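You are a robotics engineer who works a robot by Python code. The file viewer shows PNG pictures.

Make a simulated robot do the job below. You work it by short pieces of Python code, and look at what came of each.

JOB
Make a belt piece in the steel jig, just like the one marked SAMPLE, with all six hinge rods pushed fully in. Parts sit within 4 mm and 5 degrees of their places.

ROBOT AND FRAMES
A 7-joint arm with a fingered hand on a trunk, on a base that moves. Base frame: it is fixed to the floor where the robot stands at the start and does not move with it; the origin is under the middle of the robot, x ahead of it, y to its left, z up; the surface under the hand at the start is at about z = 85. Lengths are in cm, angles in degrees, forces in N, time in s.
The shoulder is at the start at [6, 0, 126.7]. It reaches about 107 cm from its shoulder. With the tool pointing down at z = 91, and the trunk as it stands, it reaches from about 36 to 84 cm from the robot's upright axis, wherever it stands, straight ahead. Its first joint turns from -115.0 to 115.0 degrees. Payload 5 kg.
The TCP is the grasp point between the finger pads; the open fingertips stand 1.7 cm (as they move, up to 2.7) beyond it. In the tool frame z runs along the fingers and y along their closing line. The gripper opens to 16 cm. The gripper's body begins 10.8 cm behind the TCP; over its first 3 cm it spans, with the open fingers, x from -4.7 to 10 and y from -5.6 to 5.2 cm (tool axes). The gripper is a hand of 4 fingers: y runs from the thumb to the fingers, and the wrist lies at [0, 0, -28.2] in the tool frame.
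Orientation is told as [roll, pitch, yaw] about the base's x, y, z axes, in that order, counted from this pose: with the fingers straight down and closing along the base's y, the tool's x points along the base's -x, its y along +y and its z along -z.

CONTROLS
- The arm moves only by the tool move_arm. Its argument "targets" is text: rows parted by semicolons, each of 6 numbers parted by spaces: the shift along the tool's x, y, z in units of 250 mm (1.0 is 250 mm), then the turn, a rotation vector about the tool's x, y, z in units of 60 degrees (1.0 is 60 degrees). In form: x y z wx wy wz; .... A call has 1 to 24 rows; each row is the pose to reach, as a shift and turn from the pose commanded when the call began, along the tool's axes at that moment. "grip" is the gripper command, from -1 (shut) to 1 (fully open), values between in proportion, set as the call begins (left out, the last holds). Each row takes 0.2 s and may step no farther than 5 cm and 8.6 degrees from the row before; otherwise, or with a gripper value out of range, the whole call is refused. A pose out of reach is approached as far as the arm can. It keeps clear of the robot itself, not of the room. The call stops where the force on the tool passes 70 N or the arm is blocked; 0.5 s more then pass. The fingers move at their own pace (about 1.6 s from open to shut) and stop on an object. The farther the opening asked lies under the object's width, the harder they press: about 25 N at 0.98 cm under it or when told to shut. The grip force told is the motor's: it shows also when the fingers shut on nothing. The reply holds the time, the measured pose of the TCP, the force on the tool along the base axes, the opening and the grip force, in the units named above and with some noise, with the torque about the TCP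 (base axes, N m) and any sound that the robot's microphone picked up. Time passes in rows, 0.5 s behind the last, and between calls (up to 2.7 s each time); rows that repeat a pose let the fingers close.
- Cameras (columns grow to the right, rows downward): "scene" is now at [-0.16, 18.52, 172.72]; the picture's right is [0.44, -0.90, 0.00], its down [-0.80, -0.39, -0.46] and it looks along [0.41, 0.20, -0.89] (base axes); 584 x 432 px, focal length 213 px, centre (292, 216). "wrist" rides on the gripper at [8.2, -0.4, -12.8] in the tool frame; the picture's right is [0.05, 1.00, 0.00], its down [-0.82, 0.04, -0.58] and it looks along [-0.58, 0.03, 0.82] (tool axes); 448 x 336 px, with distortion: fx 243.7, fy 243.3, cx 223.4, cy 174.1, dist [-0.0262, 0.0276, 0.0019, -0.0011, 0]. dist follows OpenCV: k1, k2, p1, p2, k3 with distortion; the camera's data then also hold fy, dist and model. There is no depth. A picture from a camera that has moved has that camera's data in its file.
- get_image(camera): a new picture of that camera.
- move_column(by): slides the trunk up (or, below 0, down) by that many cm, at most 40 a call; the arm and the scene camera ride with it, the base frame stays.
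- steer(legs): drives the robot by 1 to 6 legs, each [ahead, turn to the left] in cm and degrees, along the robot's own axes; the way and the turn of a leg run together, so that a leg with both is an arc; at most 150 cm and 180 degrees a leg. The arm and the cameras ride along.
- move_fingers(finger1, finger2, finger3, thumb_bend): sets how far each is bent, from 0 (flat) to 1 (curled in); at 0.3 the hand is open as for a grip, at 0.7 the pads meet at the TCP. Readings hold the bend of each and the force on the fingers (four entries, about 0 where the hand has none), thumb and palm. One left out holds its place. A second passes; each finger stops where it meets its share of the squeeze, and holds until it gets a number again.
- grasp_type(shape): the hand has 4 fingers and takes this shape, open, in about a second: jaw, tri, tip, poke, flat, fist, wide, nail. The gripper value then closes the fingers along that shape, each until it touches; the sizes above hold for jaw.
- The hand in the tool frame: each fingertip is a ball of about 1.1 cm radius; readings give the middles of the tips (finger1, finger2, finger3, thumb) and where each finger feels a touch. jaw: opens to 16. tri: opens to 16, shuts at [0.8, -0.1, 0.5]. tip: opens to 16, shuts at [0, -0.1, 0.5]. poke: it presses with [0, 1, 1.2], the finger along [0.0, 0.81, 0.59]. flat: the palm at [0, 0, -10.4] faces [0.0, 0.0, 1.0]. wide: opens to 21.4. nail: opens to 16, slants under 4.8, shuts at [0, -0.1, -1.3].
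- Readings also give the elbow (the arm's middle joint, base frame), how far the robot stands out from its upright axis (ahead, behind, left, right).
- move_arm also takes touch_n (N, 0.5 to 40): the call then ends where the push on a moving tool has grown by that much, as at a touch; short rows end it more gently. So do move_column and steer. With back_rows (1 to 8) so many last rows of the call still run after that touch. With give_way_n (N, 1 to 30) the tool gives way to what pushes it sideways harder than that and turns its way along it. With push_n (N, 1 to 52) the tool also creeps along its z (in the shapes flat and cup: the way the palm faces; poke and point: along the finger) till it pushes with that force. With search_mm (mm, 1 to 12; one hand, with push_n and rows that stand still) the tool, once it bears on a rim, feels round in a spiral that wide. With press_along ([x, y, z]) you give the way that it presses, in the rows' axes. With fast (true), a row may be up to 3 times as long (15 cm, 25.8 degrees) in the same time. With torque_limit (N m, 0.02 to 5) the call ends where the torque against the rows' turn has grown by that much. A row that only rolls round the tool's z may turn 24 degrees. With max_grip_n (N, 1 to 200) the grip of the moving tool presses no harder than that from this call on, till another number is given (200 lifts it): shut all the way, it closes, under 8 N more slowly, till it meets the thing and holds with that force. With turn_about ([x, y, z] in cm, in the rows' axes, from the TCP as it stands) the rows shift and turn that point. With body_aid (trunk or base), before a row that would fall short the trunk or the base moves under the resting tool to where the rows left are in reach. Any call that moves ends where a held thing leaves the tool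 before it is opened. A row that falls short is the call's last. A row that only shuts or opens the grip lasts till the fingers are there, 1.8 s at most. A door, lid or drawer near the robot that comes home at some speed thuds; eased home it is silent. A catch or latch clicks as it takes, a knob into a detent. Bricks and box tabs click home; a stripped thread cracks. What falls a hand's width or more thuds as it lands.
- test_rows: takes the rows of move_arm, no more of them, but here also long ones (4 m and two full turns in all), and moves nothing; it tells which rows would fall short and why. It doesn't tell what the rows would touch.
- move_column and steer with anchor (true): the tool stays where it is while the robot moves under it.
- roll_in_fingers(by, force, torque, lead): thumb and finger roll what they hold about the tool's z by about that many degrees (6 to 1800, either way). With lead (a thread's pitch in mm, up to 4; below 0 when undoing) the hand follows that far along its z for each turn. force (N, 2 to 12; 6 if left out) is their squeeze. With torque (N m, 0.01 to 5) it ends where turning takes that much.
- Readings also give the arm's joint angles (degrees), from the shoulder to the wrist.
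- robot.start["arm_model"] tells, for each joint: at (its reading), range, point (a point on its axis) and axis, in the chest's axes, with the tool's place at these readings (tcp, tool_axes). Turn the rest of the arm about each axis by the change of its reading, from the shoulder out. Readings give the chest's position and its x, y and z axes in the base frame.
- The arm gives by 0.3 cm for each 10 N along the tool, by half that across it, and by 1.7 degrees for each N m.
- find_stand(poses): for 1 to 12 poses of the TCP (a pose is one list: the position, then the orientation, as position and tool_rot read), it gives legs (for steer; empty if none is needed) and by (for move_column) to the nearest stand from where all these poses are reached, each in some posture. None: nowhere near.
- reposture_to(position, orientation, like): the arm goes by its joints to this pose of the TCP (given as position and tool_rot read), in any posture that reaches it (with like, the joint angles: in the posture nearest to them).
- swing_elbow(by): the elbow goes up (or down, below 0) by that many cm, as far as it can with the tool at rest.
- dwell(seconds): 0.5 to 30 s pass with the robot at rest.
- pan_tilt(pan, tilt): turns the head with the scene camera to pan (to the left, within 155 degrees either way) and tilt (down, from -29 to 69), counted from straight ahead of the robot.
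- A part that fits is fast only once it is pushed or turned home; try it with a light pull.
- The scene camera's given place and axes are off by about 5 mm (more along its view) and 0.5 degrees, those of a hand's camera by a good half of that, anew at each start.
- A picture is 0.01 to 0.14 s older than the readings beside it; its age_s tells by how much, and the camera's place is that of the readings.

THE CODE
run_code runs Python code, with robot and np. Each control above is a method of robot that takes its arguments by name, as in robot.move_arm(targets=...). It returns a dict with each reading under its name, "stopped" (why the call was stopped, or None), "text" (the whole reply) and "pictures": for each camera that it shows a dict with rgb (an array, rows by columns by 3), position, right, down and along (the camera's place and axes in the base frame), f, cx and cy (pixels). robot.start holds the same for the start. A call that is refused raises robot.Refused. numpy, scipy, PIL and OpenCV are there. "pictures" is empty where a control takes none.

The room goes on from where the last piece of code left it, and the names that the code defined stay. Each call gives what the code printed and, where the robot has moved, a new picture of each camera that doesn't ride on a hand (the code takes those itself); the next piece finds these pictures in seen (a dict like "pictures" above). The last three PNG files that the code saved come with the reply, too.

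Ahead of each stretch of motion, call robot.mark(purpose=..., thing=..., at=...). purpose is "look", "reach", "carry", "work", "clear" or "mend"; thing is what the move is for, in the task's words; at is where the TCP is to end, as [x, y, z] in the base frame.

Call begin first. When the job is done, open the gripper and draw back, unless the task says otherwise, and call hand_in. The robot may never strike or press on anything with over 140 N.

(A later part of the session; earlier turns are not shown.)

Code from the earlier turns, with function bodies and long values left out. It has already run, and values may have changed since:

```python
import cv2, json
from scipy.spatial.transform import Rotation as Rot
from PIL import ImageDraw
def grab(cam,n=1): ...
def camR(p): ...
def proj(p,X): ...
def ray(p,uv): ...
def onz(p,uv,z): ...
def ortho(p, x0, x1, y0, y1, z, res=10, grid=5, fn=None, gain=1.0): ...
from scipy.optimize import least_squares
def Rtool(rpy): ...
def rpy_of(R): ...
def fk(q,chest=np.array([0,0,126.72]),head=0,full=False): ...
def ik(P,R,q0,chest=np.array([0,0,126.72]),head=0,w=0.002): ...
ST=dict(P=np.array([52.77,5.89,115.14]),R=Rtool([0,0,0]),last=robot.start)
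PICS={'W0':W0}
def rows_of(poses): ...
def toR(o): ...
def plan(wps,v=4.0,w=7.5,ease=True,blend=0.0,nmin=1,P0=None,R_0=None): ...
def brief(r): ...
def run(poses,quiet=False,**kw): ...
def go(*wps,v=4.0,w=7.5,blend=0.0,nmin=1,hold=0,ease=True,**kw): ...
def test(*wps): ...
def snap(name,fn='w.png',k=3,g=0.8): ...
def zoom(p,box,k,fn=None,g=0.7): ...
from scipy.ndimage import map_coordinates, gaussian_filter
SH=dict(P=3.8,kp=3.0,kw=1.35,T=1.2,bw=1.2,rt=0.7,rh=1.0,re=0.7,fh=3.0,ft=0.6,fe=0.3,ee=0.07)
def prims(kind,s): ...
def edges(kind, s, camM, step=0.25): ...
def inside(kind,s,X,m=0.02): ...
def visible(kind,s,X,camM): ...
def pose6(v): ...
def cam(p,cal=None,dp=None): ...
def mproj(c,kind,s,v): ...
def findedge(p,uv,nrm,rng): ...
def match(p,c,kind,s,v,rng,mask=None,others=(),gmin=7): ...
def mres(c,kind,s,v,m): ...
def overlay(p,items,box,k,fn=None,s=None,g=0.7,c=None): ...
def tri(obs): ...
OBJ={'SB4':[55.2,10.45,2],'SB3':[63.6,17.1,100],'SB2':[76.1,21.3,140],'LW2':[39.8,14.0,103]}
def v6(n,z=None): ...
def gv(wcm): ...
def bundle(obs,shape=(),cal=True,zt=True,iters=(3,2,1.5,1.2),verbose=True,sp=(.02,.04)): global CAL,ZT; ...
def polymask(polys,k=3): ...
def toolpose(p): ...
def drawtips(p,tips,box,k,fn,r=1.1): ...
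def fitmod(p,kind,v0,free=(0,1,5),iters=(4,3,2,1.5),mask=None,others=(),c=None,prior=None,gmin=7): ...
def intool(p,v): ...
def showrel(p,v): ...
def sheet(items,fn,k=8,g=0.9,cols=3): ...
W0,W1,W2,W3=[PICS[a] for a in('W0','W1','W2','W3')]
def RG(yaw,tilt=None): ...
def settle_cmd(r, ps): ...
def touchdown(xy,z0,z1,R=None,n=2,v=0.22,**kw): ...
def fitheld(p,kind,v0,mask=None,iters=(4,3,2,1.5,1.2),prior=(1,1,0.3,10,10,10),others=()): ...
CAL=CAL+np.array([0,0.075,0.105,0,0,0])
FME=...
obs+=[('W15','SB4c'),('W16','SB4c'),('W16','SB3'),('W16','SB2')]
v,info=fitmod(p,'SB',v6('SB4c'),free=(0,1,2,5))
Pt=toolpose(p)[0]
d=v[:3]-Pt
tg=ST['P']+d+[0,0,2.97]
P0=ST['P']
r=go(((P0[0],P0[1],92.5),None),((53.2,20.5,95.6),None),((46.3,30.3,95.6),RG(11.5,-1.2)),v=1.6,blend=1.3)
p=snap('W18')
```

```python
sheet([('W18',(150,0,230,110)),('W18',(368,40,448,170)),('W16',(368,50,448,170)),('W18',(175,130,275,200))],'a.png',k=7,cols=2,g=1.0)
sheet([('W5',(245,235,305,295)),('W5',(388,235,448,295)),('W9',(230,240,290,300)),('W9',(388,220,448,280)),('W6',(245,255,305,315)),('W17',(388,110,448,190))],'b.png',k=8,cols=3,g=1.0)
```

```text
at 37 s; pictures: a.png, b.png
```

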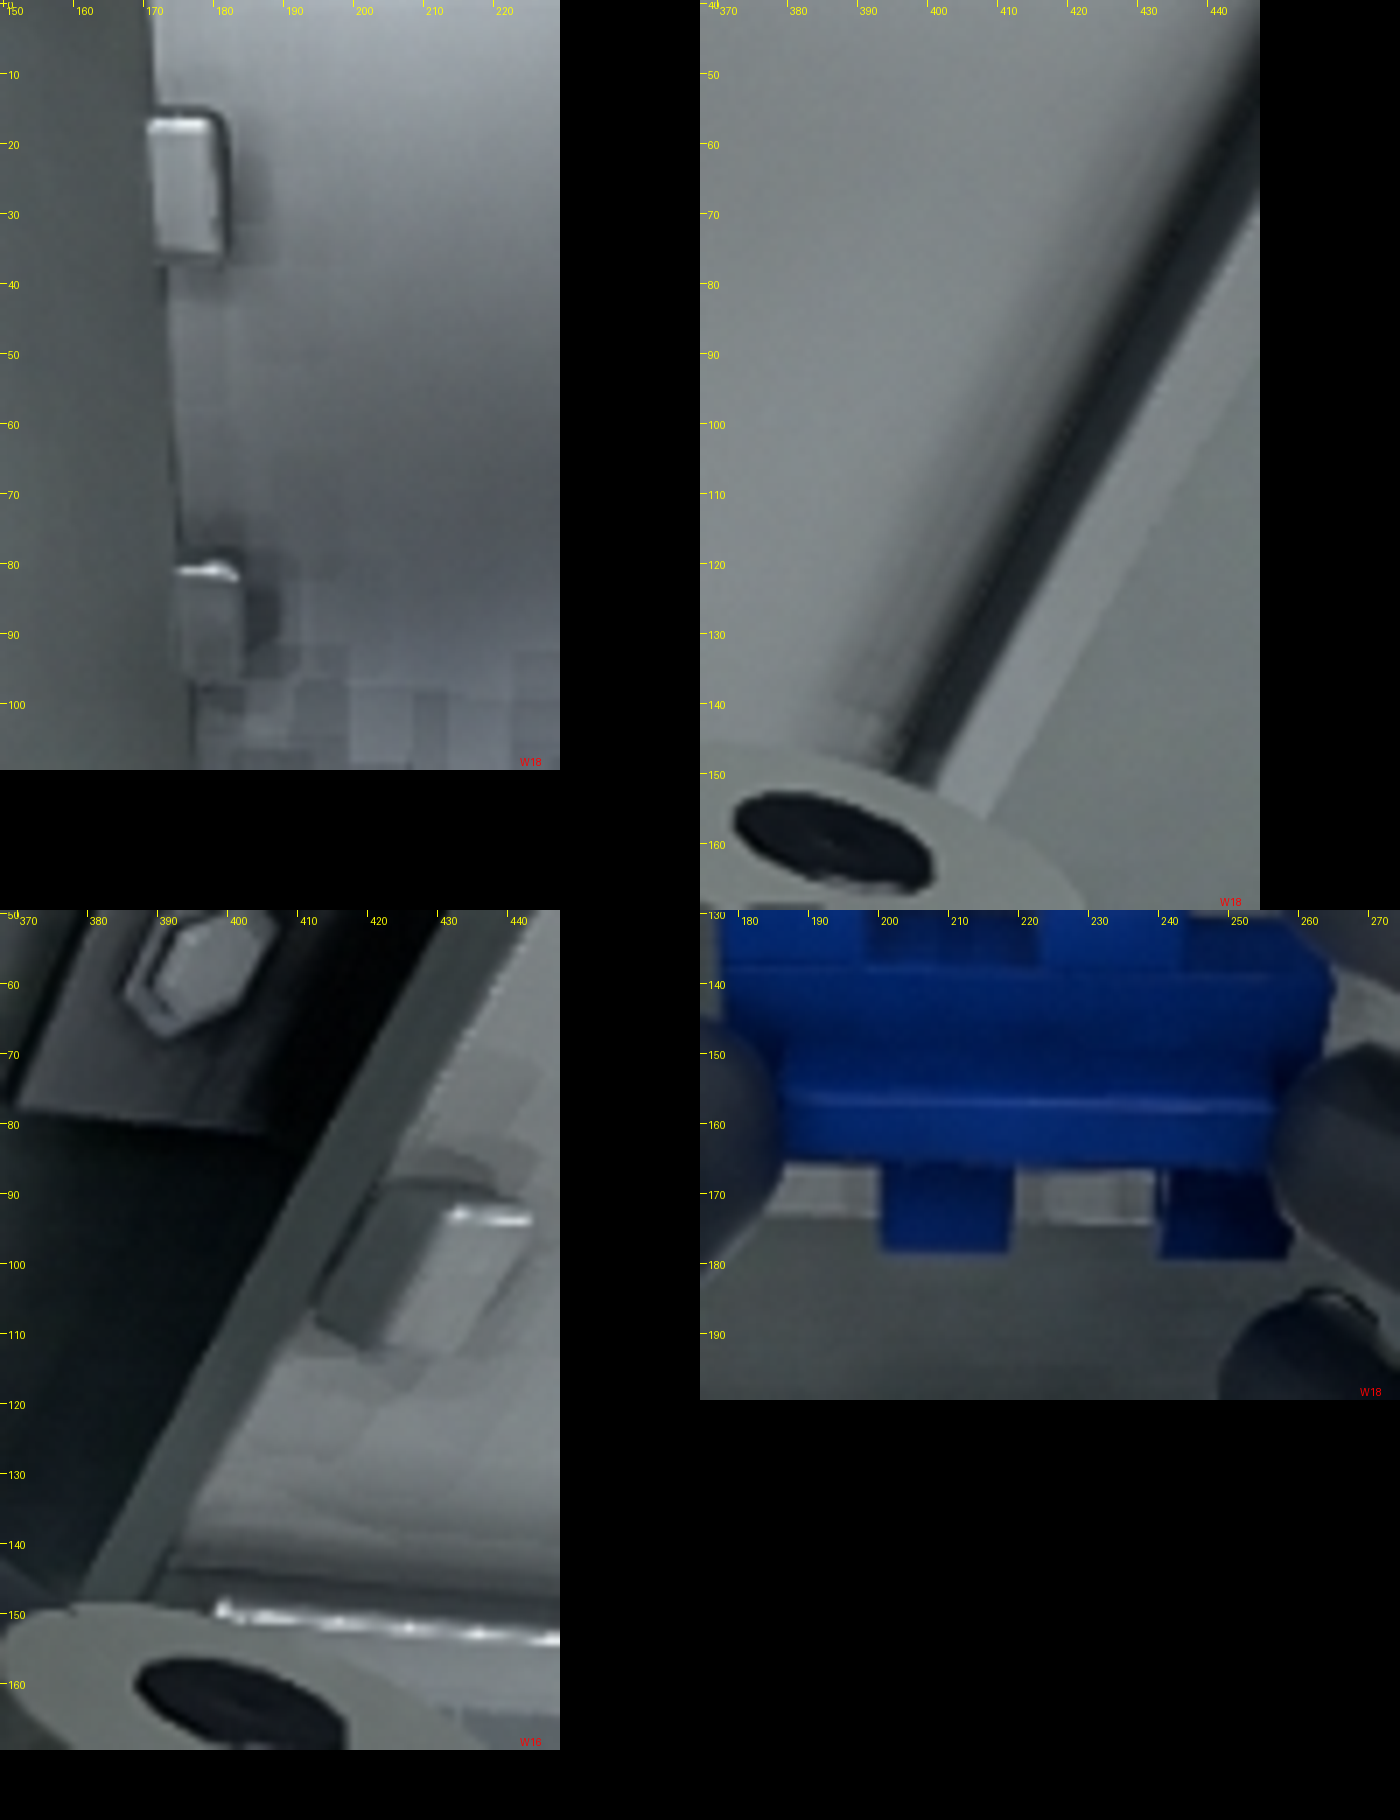

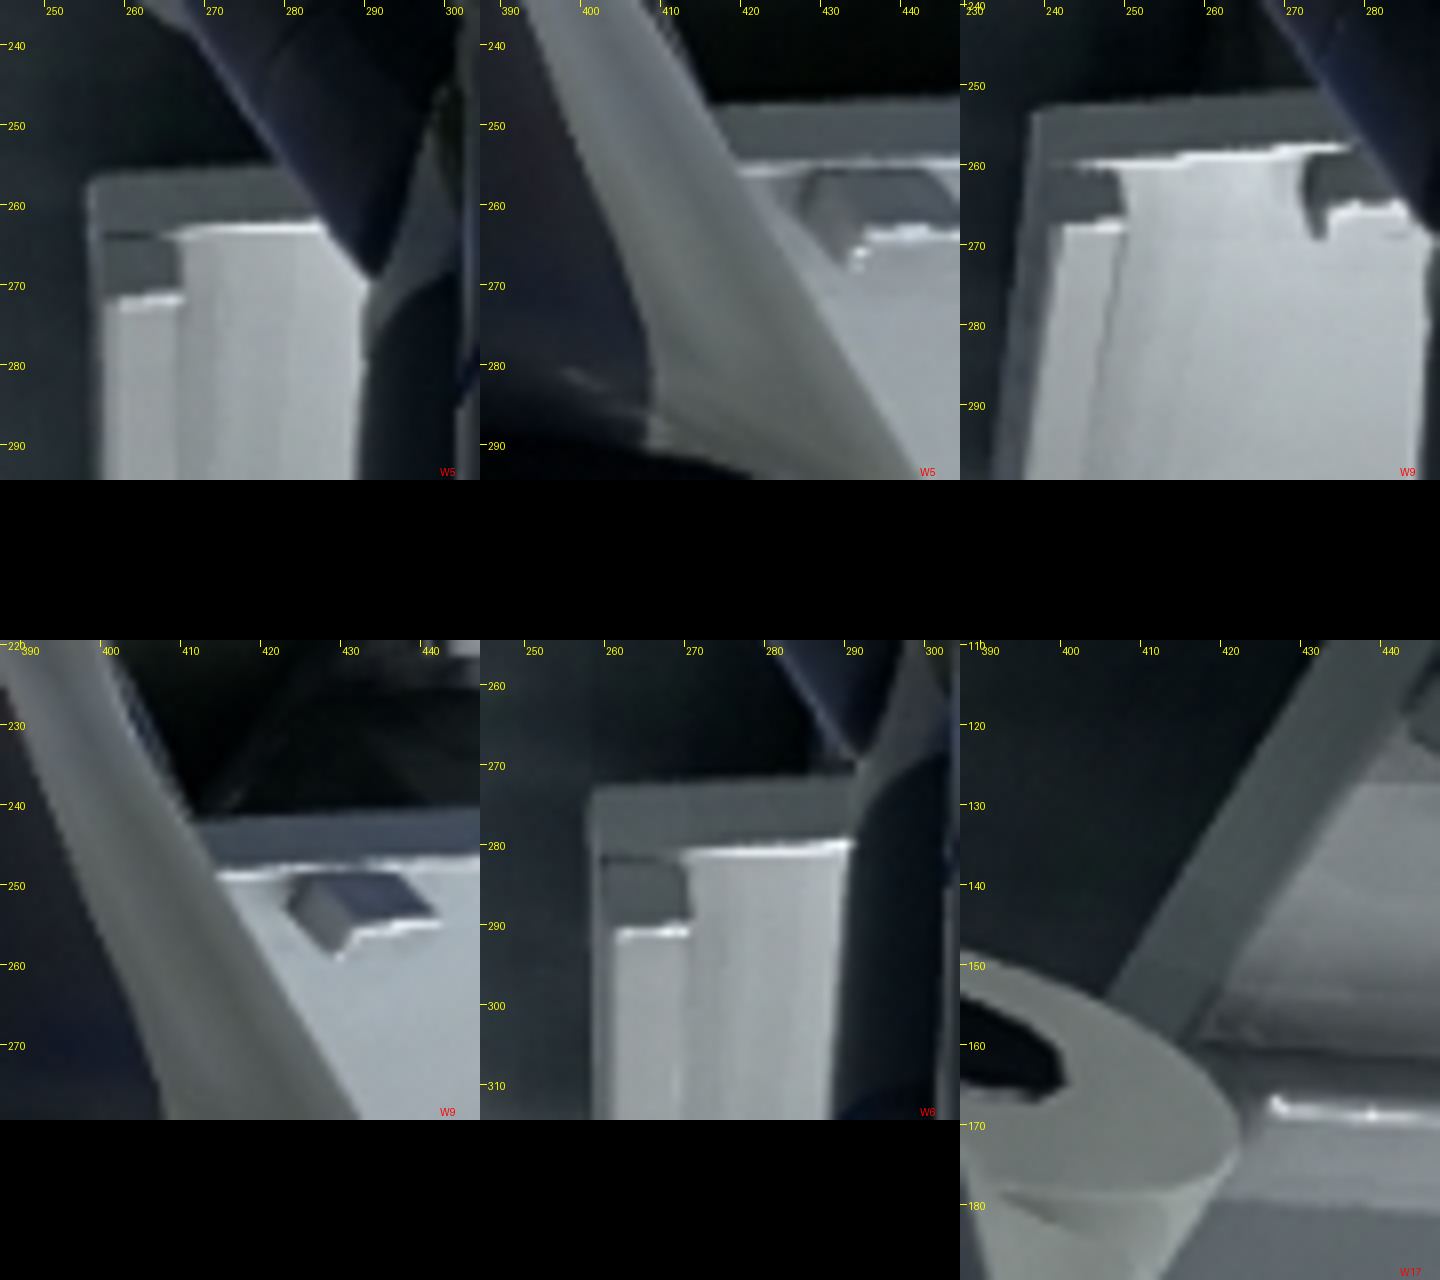

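```python
JG=dict(x0=47.15,y0=27.05,yaw=11.5,zf=89.95,pt=0.8,wh=0.8,wt=0.8,du=2.8,pw=1.1,pd=0.55,po=0.0,W=18.75,pit=3.8,dn=2.8)
def jboxes(j):
    u1=j['du']; u0=-6*j['pit']-j['dn']; wt=j['wt']; W=j['W']
    B=[([u0-wt,0,-j['pt']],[u1+wt,W+wt,0]),([u1,0,0],[u1+wt,W+wt,j['wh']]),([u0-wt,0,0],[u0,W+wt,j['wh']]),([u0,W,0],[u1,W+wt,j['wh']])]
    for k in range(7): B.append(([-k*j['pit']-j['pw']/2,j['po'],0],[-k*j['pit']+j['pw']/2,j['po']+j['pd'],j['wh']]))
    return np.array(B,float)
def jedges(j):
    B=jboxes(j); pts=[];tan=[]
    def seg(a,b,n):
        a=np.array(a,float);b=np.array(b,float); u=(np.arange(n)+1)/(n+1)
        pts.append(a+(b-a)*u[:,None]); tan.append(np.tile((b-a)/np.linalg.norm(b-a),(n,1)))
    a,b=B[0]
    seg([a[0],0,a[2]],[b[0],0,a[2]],50); seg([a[0]+1,0,0],[b[0]-1,0,0],50); seg([b[0],0,a[2]],[b[0],0,j['wh']],4); seg([a[0],0,a[2]],[a[0],0,j['wh']],4)
    for i in (1,2):
        a,b=B[i]
        for u in (a[0],b[0]): seg([u,a[1],b[2]],[u,b[1]-1,b[2]],36)
        seg([a[0],0,b[2]],[b[0],0,b[2]],3); u=a[0] if i==1 else b[0]; seg([u,0,0],[u,0,b[2]],3)
    a,b=B[3]
    for v in (a[1],b[1]): seg([a[0],v,b[2]],[b[0],v,b[2]],50)
    for a,b in B[4:]:
        for v in (a[1],b[1]): seg([a[0],v,b[2]],[b[0],v,b[2]],4)
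        for u in (a[0],b[0]):
            seg([u,a[1],b[2]],[u,b[1],b[2]],3)
            for v in (a[1],b[1]): seg([u,v,0],[u,v,b[2]],2)
    return np.vstack(pts),np.vstack(tan)
def jpose(j): return np.array([j['x0'],j['y0'],j['zf']]),Rot.from_euler('z',j['yaw'],degrees=True).as_matrix()
def jvis(j,X,camJ,mods=()):
    d=camJ-X; d/=np.linalg.norm(d,axis=1)[:,None]; t=np.arange(0.06,4,0.06); Q=X[:,None]+d[:,None]*t[None,:,None]; ins=np.zeros(len(X),bool)
    for a,b in jboxes(j): ins|=np.all((Q>a+0.015)&(Q<b-0.015),-1).any(1)
    return ~ins
from scipy.ndimage import binary_dilation
def bluemask(p,n=2):
    a=p['rgb'].astype(int); return binary_dilation((a[...,2]-a[...,0]>30),iterations=n)
def jmatch(p,c,j,rng,mods=(),gmin=7):
    X,Tn=jedges(j); t,R=jpose(j); vis=jvis(j,X,R.T@(c['position']-t)); Xw=X@R.T+t
    for k2,v2 in mods:
        t2,R2=pose6(v2); vis&=visible(k2,SH,(Xw-t2)@R2,R2.T@(c['position']-t2))
    uv=proj(c,Xw); d=proj(c,Xw+0.01*Tn@R.T)-uv; ln=np.linalg.norm(d,axis=1)+1e-9; nrm=np.c_[-d[:,1],d[:,0]]/ln[:,None]
    vis&=(uv[:,0]>3)&(uv[:,0]<444)&(uv[:,1]>3)&(uv[:,1]<332)&(ln>0.02)
    mask=bluemask(p)|p.get('mask',False)
    vis&=~mask[np.clip(uv[:,1].round().astype(int),0,335),np.clip(uv[:,0].round().astype(int),0,447)]
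    idx=np.where(vis)[0]
    if len(idx)==0: return idx,np.zeros((0,2)),np.zeros((0,2)),np.zeros(0)
    o,g=findedge(p,uv[idx],nrm[idx],rng); k=g>gmin; idx=idx[k]
    return idx,uv[idx]+nrm[idx]*o[k,None],nrm[idx],np.minimum(g[k]/25,1)
def jfit(names,keys,iters=(4,3,2,1.5),sp=(.06,.05),j0=None,verbose=True):
    j=dict(JG if j0 is None else j0); nk=len(keys); x=np.r_[[j[k] for k in keys],np.zeros(6*len(names))]; xi=x.copy()
    base=[np.array(PICS[a].get('dp',np.zeros(6))) for a in names]
    sig=np.concatenate([np.array([sp[0]]*3+[sp[1]]*3)*(0.4 if 'dp' in PICS[a] else 1) for a in names])
    def un(x): return {**j,**dict(zip(keys,x[:nk]))},[cam(PICS[a],CAL,base[i]+x[nk+6*i:nk+6*i+6]) for i,a in enumerate(names)]
    for rng in iters:
        jj,cs=un(x); ms=[jmatch(PICS[a],c,jj,rng,PICS[a].get('mods',())) for a,c in zip(names,cs)]
        X0=jedges(jj)[0]; s0=x[:nk].copy(); D=np.array([(jedges({**jj,k:jj[k]+1e-3})[0]-X0)/1e-3 for k in keys])
        def f(x,raw=False):
            jj,cs=un(x); t,R=jpose(jj); X=(X0+np.tensordot(x[:nk]-s0,D,1))@R.T+t
            rr=[np.sum((proj(c,X[m[0]])-m[1])*m[2],1)*m[3] for c,m in zip(cs,ms)]
            if raw: return rr
            r=np.concatenate(rr)/0.6
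            return np.r_[np.sign(r)*np.sqrt(np.log1p(r*r)),(x[:nk]-xi[:nk])/0.5,x[nk:]/sig]
        s=least_squares(f,x,max_nfev=8); x=s.x
    jj,cs=un(x)
    if verbose:
        print({k:round(float(v),3) for k,v in jj.items()}); print([(a,len(r),round(float(np.median(np.abs(r))),2) if len(r) else None,x[nk+6*i:nk+6*i+3].round(2).tolist()) for i,(a,r) in enumerate(zip(names,f(x,True)))])
    return jj,dict(zip(names,cs))
def joverlay(p,c,j,box,k,fn=None,im=None,g=1.0):
    im=im or zoom(p,box,k,None,g); d=ImageDraw.Draw(im); X,_=jedges(j); t,R=jpose(j); vis=jvis(j,X,R.T@(c['position']-t))
    for u in proj(c,X[vis]@R.T+t):
        a,b=(u[0]+.5-box[0])*k,(u[1]+.5-box[1])*k; d.ellipse([a-1.5,b-1.5,a+1.5,b+1.5],fill=(0,255,0))
    if fn: im.save(fn)
    return im
FMO=polymask([[(1050,370),(1090,315),(1160,320),(1290,390),(1344,480),(1344,1008),(920,1008),(975,700),(968,570),(1010,480)],[(80,500),(150,420),(300,420),(310,700),(400,1008),(0,1008),(0,640)]])
FMH=polymask([[(450,435),(500,418),(565,455),(565,510),(520,570),(515,630),(470,655),(365,725),(415,1008),(35,1008),(70,650),(160,560),(295,560),(340,480)],[(755,350),(800,303),(900,328),(1025,345),(1090,430),(1280,490),(1260,650),(1344,850),(1344,1008),(870,1008),(900,820),(820,700),(735,620),(738,570),(785,545),(763,510),(767,462),(825,438),(765,405)]])
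W0['mask']=FMO; W1['mask']=FMO; PICS['W17']['mask']=FMH; PICS['W18']['mask']=FMH
jn=['W0','W1','W2','W3','W5','W6','W9','W13','W16','W17','W18']
JG,cs=jfit(jn,['x0','y0','yaw','zf','W'],iters=(5,4,3))
JG,cs=jfit(jn,['x0','y0','yaw','zf','pt','wh','wt','du','pw','pd','po','W','pit'],iters=(3,2,1.5))
joverlay(PICS['W18'],cs['W18'],JG,(150,0,448,200),5,'a.png')
joverlay(PICS['W16'],cs['W16'],JG,(360,20,448,170),8,'b.png')
```

```text
{'x0': 47.157, 'y0': 27.133, 'yaw': 12.109, 'zf': 89.924, 'pt': 0.8, 'wh': 0.8, 'wt': 0.8, 'du': 2.8, 'pw': 1.1, 'pd': 0.55, 'po': 0.0, 'W': 18.844, 'pit': 3.8, 'dn': 2.8}
[('W0', 91, 0.2, [0.01, -0.01, -0.01]), ('W1', 97, 0.19, [0.0, 0.04, 0.0]), ('W2', 121, 0.31, [0.02, -0.0, -0.0]), ('W3', 61, 0.52, [0.01, -0.0, -0.0]), ('W5', 66, 0.21, [0.01, -0.0, -0.0]), ('W6', 46, 0.35, [-0.01, -0.01, 0.01]), ('W9', 92, 0.32, [-0.02, 0.0, -0.0]), ('W13', 59, 0.3, [-0.02, -0.0, -0.0]), ('W16', 45, 0.4, [0.01, -0.02, -0.01]), ('W17', 13, 0.19, [-0.05, -0.02, 0.03]), ('W18', 72, 0.41, [-0.17, -0.06, 0.01])]
{'x0': 47.173, 'y0': 27.079, 'yaw': 12.095, 'zf': 89.952, 'pt': 0.745, 'wh': 0.765, 'wt': 0.801, 'du': 2.786, 'pw': 1.116, 'pd': 0.612, 'po': 0.039, 'W': 18.908, 'pit': 3.813, 'dn': 2.8}
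[('W0', 93, 0.11, [0.01, -0.01, -0.01]), ('W1', 108, 0.13, [0.0, 0.03, 0.0]), ('W2', 124, 0.24, [0.02, 0.01, -0.0]), ('W3', 63, 0.29, [0.01, -0.0, -0.0]), ('W5', 64, 0.2, [0.01, -0.01, 0.0]), ('W6', 45, 0.21, [-0.03, -0.0, 0.01]), ('W9', 91, 0.21, [-0.02, 0.0, -0.01]), ('W13', 55, 0.22, [-0.02, 0.01, -0.0]), ('W16', 44, 0.34, [0.01, -0.03, -0.01]), ('W17', 14, 0.14, [-0.04, -0.03, 0.03]), ('W18', 67, 0.31, [-0.18, -0.07, -0.03])]
at 37 s; pictures: a.png, b.png
```

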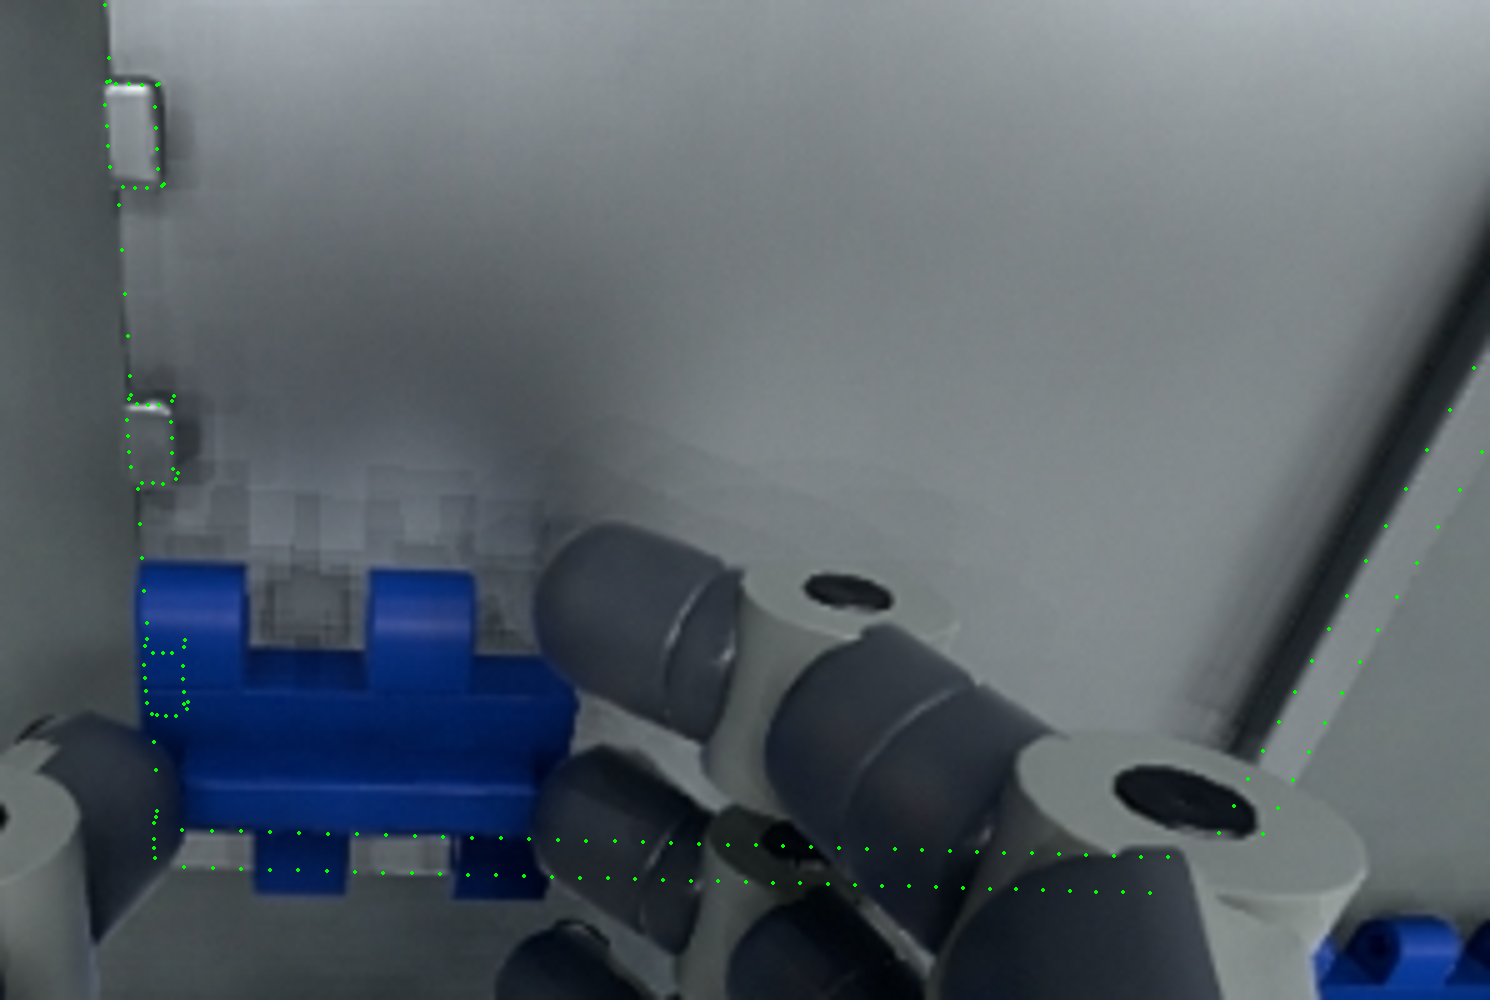

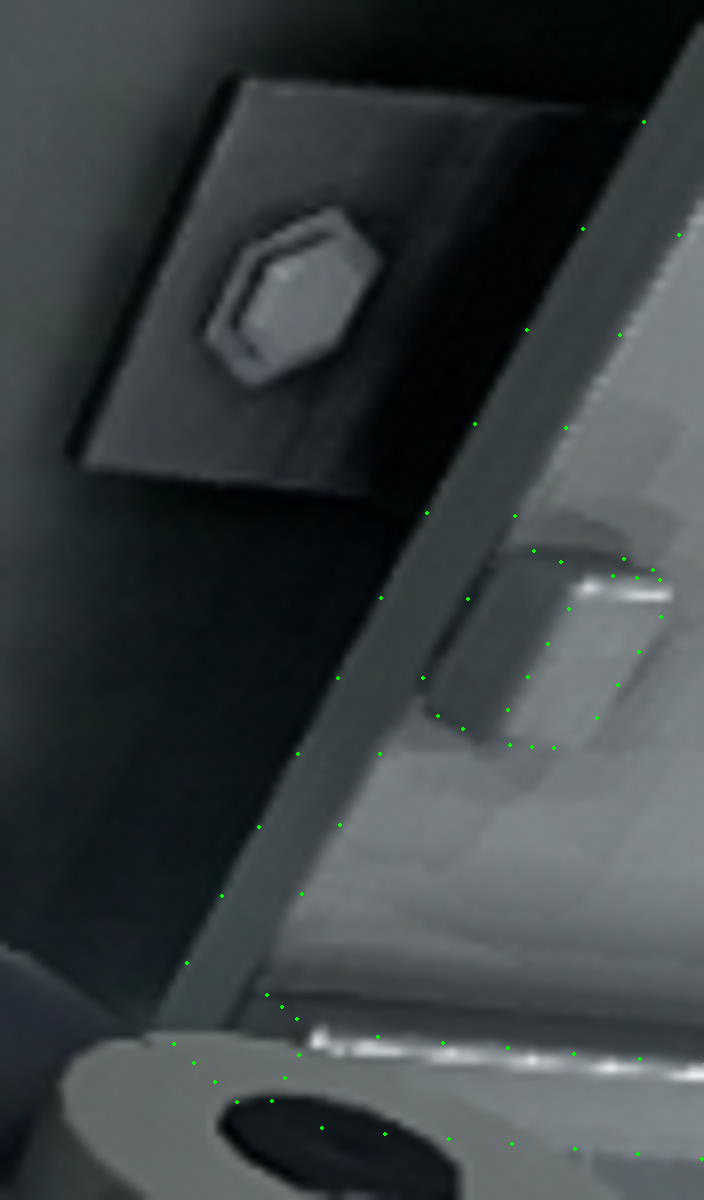

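```python
VC=9.77
def slot(row,kind,j=None):
    j=j or JG; right=(row%2==1)==(kind[0]=='S'); L=3 if kind[0]=='S' else 6
    v=VC-9+L if right else VC+9-L
    t,R=jpose(j); P=t+R@np.array([-(7-row)*3.81,v,0]); return np.r_[P,0,0,j['yaw']]
def injig(v,j=None):
    j=j or JG; t,R=jpose(j); t2,R2=pose6(v); e=Rot.from_matrix(R.T@R2).as_euler('xyz',degrees=True)
    if abs(e[2])>90: e=Rot.from_matrix(R.T@R2@np.diag([-1,-1,1.])).as_euler('xyz',degrees=True)
    return np.r_[R.T@(t2-t),e]
def jcam(p,mods=(),sp=(.12,.06),iters=(3,2,1.5),show=True):
    # camera pose of one picture, registered to the jig and to placed modules
    x=np.zeros(6); sig=np.array([sp[0]]*3+[sp[1]]*3); t,R=jpose(JG); XJ=jedges(JG)[0]@R.T+t
    occ=list(mods)+list(p.get('occ',()))
    for rng in iters:
        c=cam(p,CAL,x); m=jmatch(p,c,JG,rng,occ); Xs=[XJ[m[0]]]; ms=[m]
        for i,(k,v) in enumerate(mods):
            mm=match(p,c,k,SH,v,rng,p.get('mask'),[o for o in occ if o[1] is not v]); tt,RR=pose6(v)
            Xs.append(mproj(c,k,SH,v)[0][mm[0]]@RR.T+tt); ms.append(mm)
        def f(x):
            c=cam(p,CAL,x); r=np.concatenate([np.sum((proj(c,X)-m[1])*m[2],1)*m[3] for X,m in zip(Xs,ms)])/0.6
            return np.r_[np.sign(r)*np.sqrt(np.log1p(r*r)),x/sig]
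        s=least_squares(f,x,max_nfev=10); x=s.x
    if show: print('  cam shift',x.round(2),'sd',np.sqrt(np.diag(np.linalg.inv(s.jac.T@s.jac)))[:3].round(3),'n',[len(m[0]) for m in ms])
    p['dpj']=x
    return cam(p,CAL,x)
p=PICS['W18']; c=jcam(p); P,R=toolpose(p)
v,info=fitmod(p,'SB',[P[0],P[1]-0.1,P[2]-3.1,0,0,11.7],free=range(6),c=c,prior=(1,1,.3,10,10,10),iters=(4,3,2,1.5,1.2)); print(v.round(2),info,'jig:',injig(v).round(2))
overlay(p,[('SB',v)],(165,100,275,190),10,'a.png',g=0.55,c=c)
def correction(v,goal):
    # hand pose that brings the held module from v to goal
    t,R=pose6(v); tg,Rg=pose6(goal)
    if (R.T@Rg)[0,0]<0: Rg=Rg@np.diag([-1,-1,1.])
    D=Rg@R.T
    return tg+D@(ST['P']-t), D@ST['R']
g=slot(7,'SB'); print(g.round(2)); Pn,Rn=correction(v,g); print(Pn.round(2),rpy_of(Rn).round(2))
```

```text
cam shift [-0.2  -0.08 -0.03  0.01 -0.01 -0.01] sd [0.023 0.024 0.021] n [66]
[ 4.607e+01  3.031e+01  9.248e+01 -3.000e-01  9.000e-02  1.196e+01] {'n': 122, 'med': 0.21, 'inl': 0.93, 'sd': [0.019, 0.01, 0.03, 0.413, 0.272, 0.172]} jig: [-0.41  3.39  2.53 -0.3   0.09 -0.14]
[46.38 30.77 89.95  0.    0.   12.09]
[46.62 30.74 93.07] [ 1.5  -0.09 11.64]
at 37 s; pictures: a.png
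```

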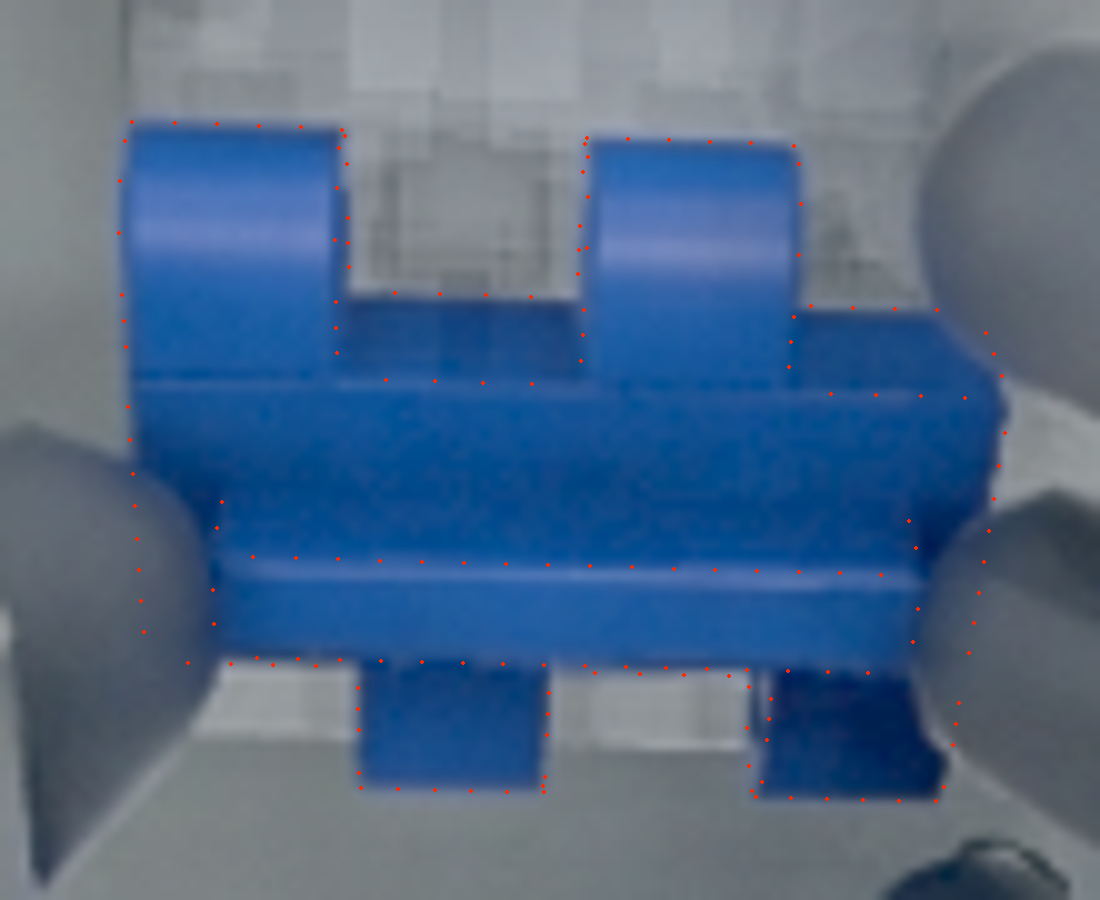

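```python
def measure_held(name,kind,mask,vguess,mods=(),box=(150,60,330,200),k=7):
    p=snap(name,None); p['mask']=mask; p['occ']=[(kind,np.array(vguess))]
    c=jcam(p,mods)
    v,info=fitmod(p,kind,vguess,free=range(6),c=c,prior=(1,1,.3,10,10,10),iters=(4,3,2,1.5,1.2))
    print(v.round(2),info,'\n  jig:',injig(v).round(2))
    im=overlay(p,[(kind,v)],box,k,None,g=0.65,c=c); joverlay(p,c,JG,box,k,'a.png',im=im)
    return v
r=go((Pn+[0,0,1.05],Rn),v=0.8)
v=measure_held('W19','SB',FMH,g+[0,0,1.05,0,0,0])
Pn,Rn=correction(v,g); print(Pn.round(2),rpy_of(Rn).round(2))
```

```text
t=38.3 pos [46.73, 30.77, 94.09] rot [1.2, -0.1, 11.7] F [-0.7, -0.8, -0.5] w 4.1 gf 0.9 ff [0.0, 1.2, 0.0, 0.0, 1.2, 0.0] q [-31.2, 39.3, 6.6, 110.6, -15.2, 34.6, -68.8] chest [0.01, -0.05, 126.65] 
  > touch: [-, [0.0, 2.41, 0.73], -, [0.02, -2.32, 0.73]]
  > joints allow a turn about the tool's z of: [320.0, -130.0]
  cam shift [-0.09 -0.12  0.02  0.01 -0.02 -0.01] sd [0.033 0.023 0.023] n [42]
[46.43 31.03 90.8  -0.15 -0.95 11.94] {'n': 113, 'med': 0.26, 'inl': 0.93, 'sd': [0.023, 0.013, 0.039, 0.505, 0.319, 0.181]} 
  jig: [ 0.1   4.02  0.85 -0.15 -0.95 -0.16]
[46.63 30.48 93.27] [ 1.64  0.87 11.8 ]
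at 38 s; pictures: scene, a.png
```

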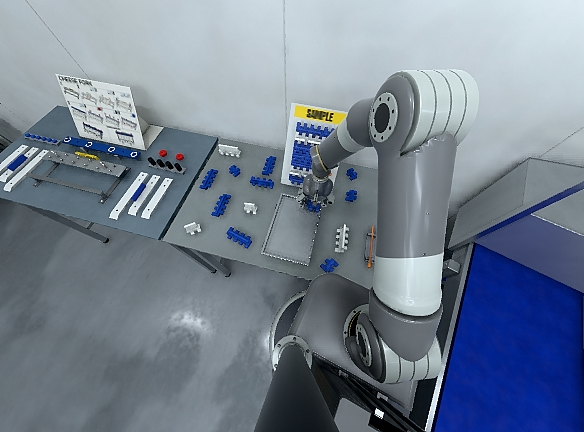

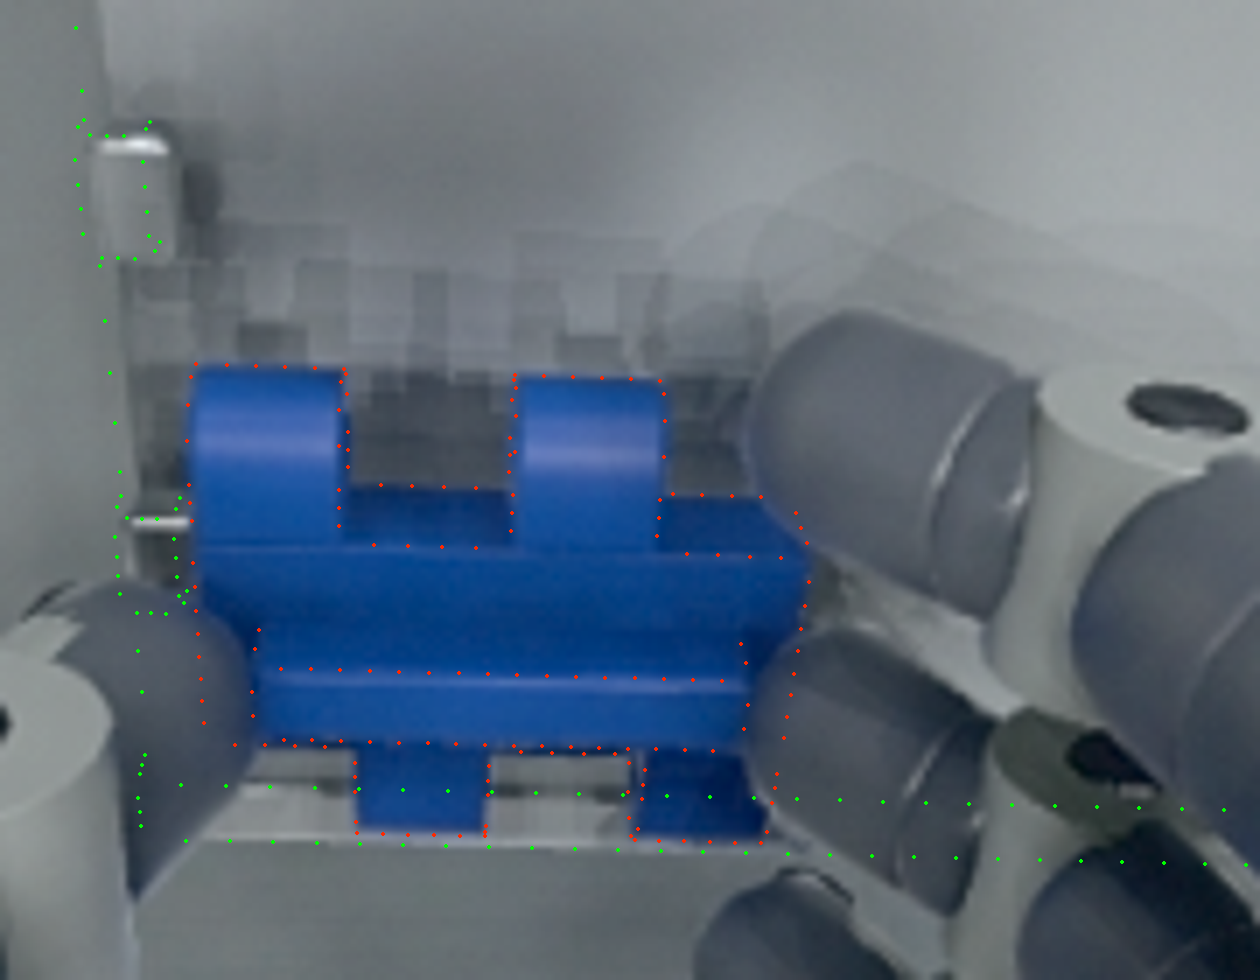

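```python
def gradfield(p):
    if 'gr' not in p:
        f=p['rgb'].astype(float)
        p['gr']=[np.stack([gaussian_filter(f[...,k],0.7,order=o) for k in range(3)],-1) for o in ((0,1),(1,0))]
    return p['gr']
def edgescore(p,uv,nrm):
    gx,gy=gradfield(p); u=uv[...,0].astype(np.float32); v=uv[...,1].astype(np.float32)
    a=cv2.remap(gx.astype(np.float32),u,v,cv2.INTER_LINEAR); b=cv2.remap(gy.astype(np.float32),u,v,cv2.INTER_LINEAR)
    g=np.linalg.norm(a*nrm[...,0,None]+b*nrm[...,1,None],axis=-1)
    return g/(g+12)
def vispts(p,c,mods,occ,jig=True):
    Xs=[];Ts=[]
    if jig:
        X,Tn=jedges(JG); t,R=jpose(JG); vis=jvis(JG,X,R.T@(c['position']-t)); Xw=X@R.T+t
        for k2,v2 in occ:
            t2,R2=pose6(v2); vis&=visible(k2,SH,(Xw-t2)@R2,R2.T@(c['position']-t2))
        Xs.append(Xw[vis]);Ts.append(Tn[vis]@R.T)
    for k,v in mods:
        X,Tn,tag,camM,t,R=mproj(c,k,SH,v); vis=visible(k,SH,X,camM); Xw=X@R.T+t
        for k2,v2 in occ:
            if v2 is v: continue
            t2,R2=pose6(v2)
            if np.linalg.norm(t2-t)<18: vis&=visible(k2,SH,(Xw-t2)@R2,R2.T@(c['position']-t2))
        Xs.append(Xw[vis]);Ts.append(Tn[vis]@R.T)
    X=np.vstack(Xs);T=np.vstack(Ts); uv=proj(c,X); d=proj(c,X+0.01*T)-uv; ln=np.linalg.norm(d,axis=1)+1e-9; nrm=np.c_[-d[:,1],d[:,0]]/ln[:,None]
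    ok=(uv[:,0]>5)&(uv[:,0]<442)&(uv[:,1]>5)&(uv[:,1]<330)&(ln>0.02)
    if p.get('mask') is not None: ok&=~p['mask'][np.clip(uv[:,1].round().astype(int),0,335),np.clip(uv[:,0].round().astype(int),0,447)]
    return X[ok],nrm[ok]
def coarse(p,c,X,nrm,rng=0.5,step=0.05,zr=0.2):
    g=np.arange(-rng,rng+1e-6,step); gz=np.arange(-zr,zr+1e-6,0.1) if zr else np.zeros(1)
    D=np.array(np.meshgrid(g,g,gz)).reshape(3,-1).T
    sc=edgescore(p,proj(c,X[None]+D[:,None]),nrm[None]).mean(1)-0.015*np.sum(D**2,1)/0.1*0.3
    return D[np.argmax(sc)],sc.max()
def jcam(p,mods=(),sp=(.15,.06),iters=(2,1.5,1.2),show=True):
    sig=np.array([sp[0]]*3+[sp[1]]*3); t,R=jpose(JG); XJ=jedges(JG)[0]@R.T+t
    occ=list(mods)+list(p.get('occ',()))
    c=cam(p); X,nrm=vispts(p,c,mods,occ); d,sc=coarse(p,c,X,nrm); x=np.r_[-camR(p)@d,0,0,0]
    for rng in iters:
        c=cam(p,CAL,x); m=jmatch(p,c,JG,rng,occ); Xs=[XJ[m[0]]]; ms=[m]
        for i,(k,v) in enumerate(mods):
            mm=match(p,c,k,SH,v,rng,p.get('mask'),[o for o in occ if o[1] is not v]); tt,RR=pose6(v)
            Xs.append(mproj(c,k,SH,v)[0][mm[0]]@RR.T+tt); ms.append(mm)
        def f(x):
            c=cam(p,CAL,x); r=np.concatenate([np.sum((proj(c,X)-m[1])*m[2],1)*m[3] for X,m in zip(Xs,ms)])/0.6
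            return np.r_[np.sign(r)*np.sqrt(np.log1p(r*r)),x/sig]
        s=least_squares(f,x,max_nfev=10); x=s.x
    if show: print('  cam shift (base)',(camR(p).T@x[:3]).round(2),'coarse',(-d).round(2),round(sc,2),'sd',np.sqrt(np.diag(np.linalg.inv(s.jac.T@s.jac)))[:3].round(3),'n',[len(m[0]) for m in ms])
    p['dpj']=x
    return cam(p,CAL,x)
def measure_held(name,kind,mask,vguess,mods=(),box=(150,0,448,200),k=5,new=True,prior=(1,1,.3,10,10,10)):
    p=snap(name,None) if new else PICS[name]; p['mask']=mask; vguess=np.array(vguess,float); p['occ']=[(kind,vguess)]
    c=jcam(p,mods)
    X,nrm=vispts(p,c,[(kind,vguess)],[],jig=False); d,sc=coarse(p,c,X,nrm,rng=0.6,zr=0.2); v0=vguess.copy(); v0[:3]+=d
    v,info=fitmod(p,kind,v0,free=range(6),c=c,prior=prior,iters=(3,2,1.5,1.2),others=mods)
    print(v.round(2),info,'\n  jig:',injig(v).round(2))
    im=overlay(p,[(kind,v)],box,k,None,g=0.65,c=c); joverlay(p,c,JG,box,k,'a.png',im=im)
    p['held']=v; p['c']=c
    return v
v=measure_held('W18','SB',FMH,[46.07,30.31,92.48,0,0,12],new=False)
v=measure_held('W19','SB',FMH,g+[0,0,1.05,0,0,0],new=False)
print(toolpose(PICS['W19'])[0],ST['P'])
Pn,Rn=correction(v,g); print(Pn.round(2),rpy_of(Rn).round(2))
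```

```text
cam shift (base) [-0.04 -0.22 -0.03] coarse [ 0.  -0.2 -0.1] 0.6 sd [0.023 0.024 0.021] n [64]
[ 4.606e+01  3.031e+01  9.247e+01 -2.800e-01  8.000e-02  1.196e+01] {'n': 122, 'med': 0.2, 'inl': 0.91, 'sd': [0.019, 0.01, 0.03, 0.412, 0.272, 0.172]} 
  jig: [-0.41  3.39  2.52 -0.28  0.08 -0.13]
  cam shift (base) [-0.11 -0.33  0.11] coarse [-0.15 -0.35 -0.  ] 0.58 sd [0.021 0.022 0.019] n [72]
[ 4.639e+01  3.083e+01  9.097e+01 -7.000e-02 -9.100e-01  1.193e+01] {'n': 115, 'med': 0.27, 'inl': 0.88, 'sd': [0.023, 0.013, 0.039, 0.51, 0.318, 0.18]} 
  jig: [ 0.01  3.83  1.02 -0.07 -0.91 -0.17]
[46.5095631  31.1420576  93.98667209] [46.61644133 30.73997764 94.12483654]
[46.66 30.68 93.1 ] [ 1.56  0.82 11.81]
at 38 s; pictures: a.png
```

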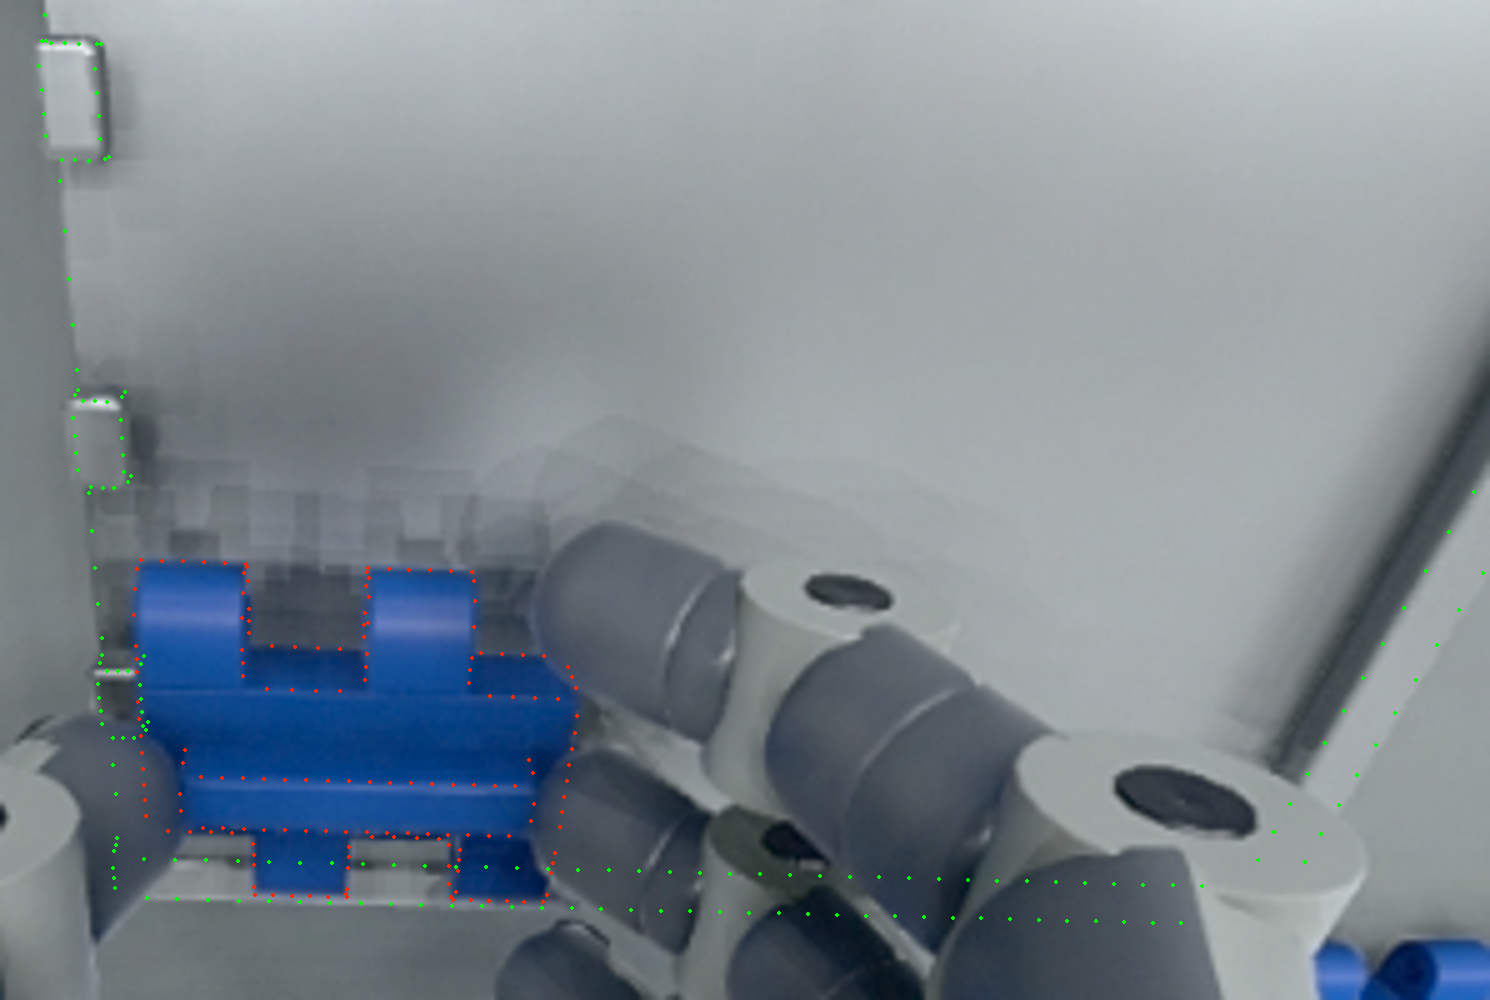

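```python
Pn=ST['P']+(g[:3]-v[:3])+[0,0,-0.03]
r=go((Pn,None),v=0.35,hold=0)
v=measure_held('W20','SB',FMH,g)
```

```text
t=39.4 pos [46.69, 30.75, 93.17] rot [1.2, -0.2, 11.7] F [0.9, 0.7, 2.0] w 4.1 gf 0.5 ff [0.0, 1.6, 0.0, 0.1, 1.5, 0.1] q [-31.1, 40.3, 6.5, 110.6, -15.1, 33.4, -68.4] chest [-0.0, -0.06, 126.66] 
  > touch: [-, [-0.09, 2.4, 0.72], -, [-0.06, -2.31, 0.6]]
  > joints allow a turn about the tool's z of: [320.0, -130.0]
  cam shift (base) [-0.27 -0.11  0.09] coarse [-0.2 -0.1 -0. ] 0.62 sd [0.02  0.021 0.018] n [70]
[46.44 30.73 90.12 -0.2   0.42 12.18] {'n': 118, 'med': 0.22, 'inl': 0.91, 'sd': [0.025, 0.016, 0.037, 0.543, 0.283, 0.266]} 
  jig: [ 0.05  3.72  0.17 -0.2   0.42  0.08]
at 39 s; pictures: scene, a.png
```

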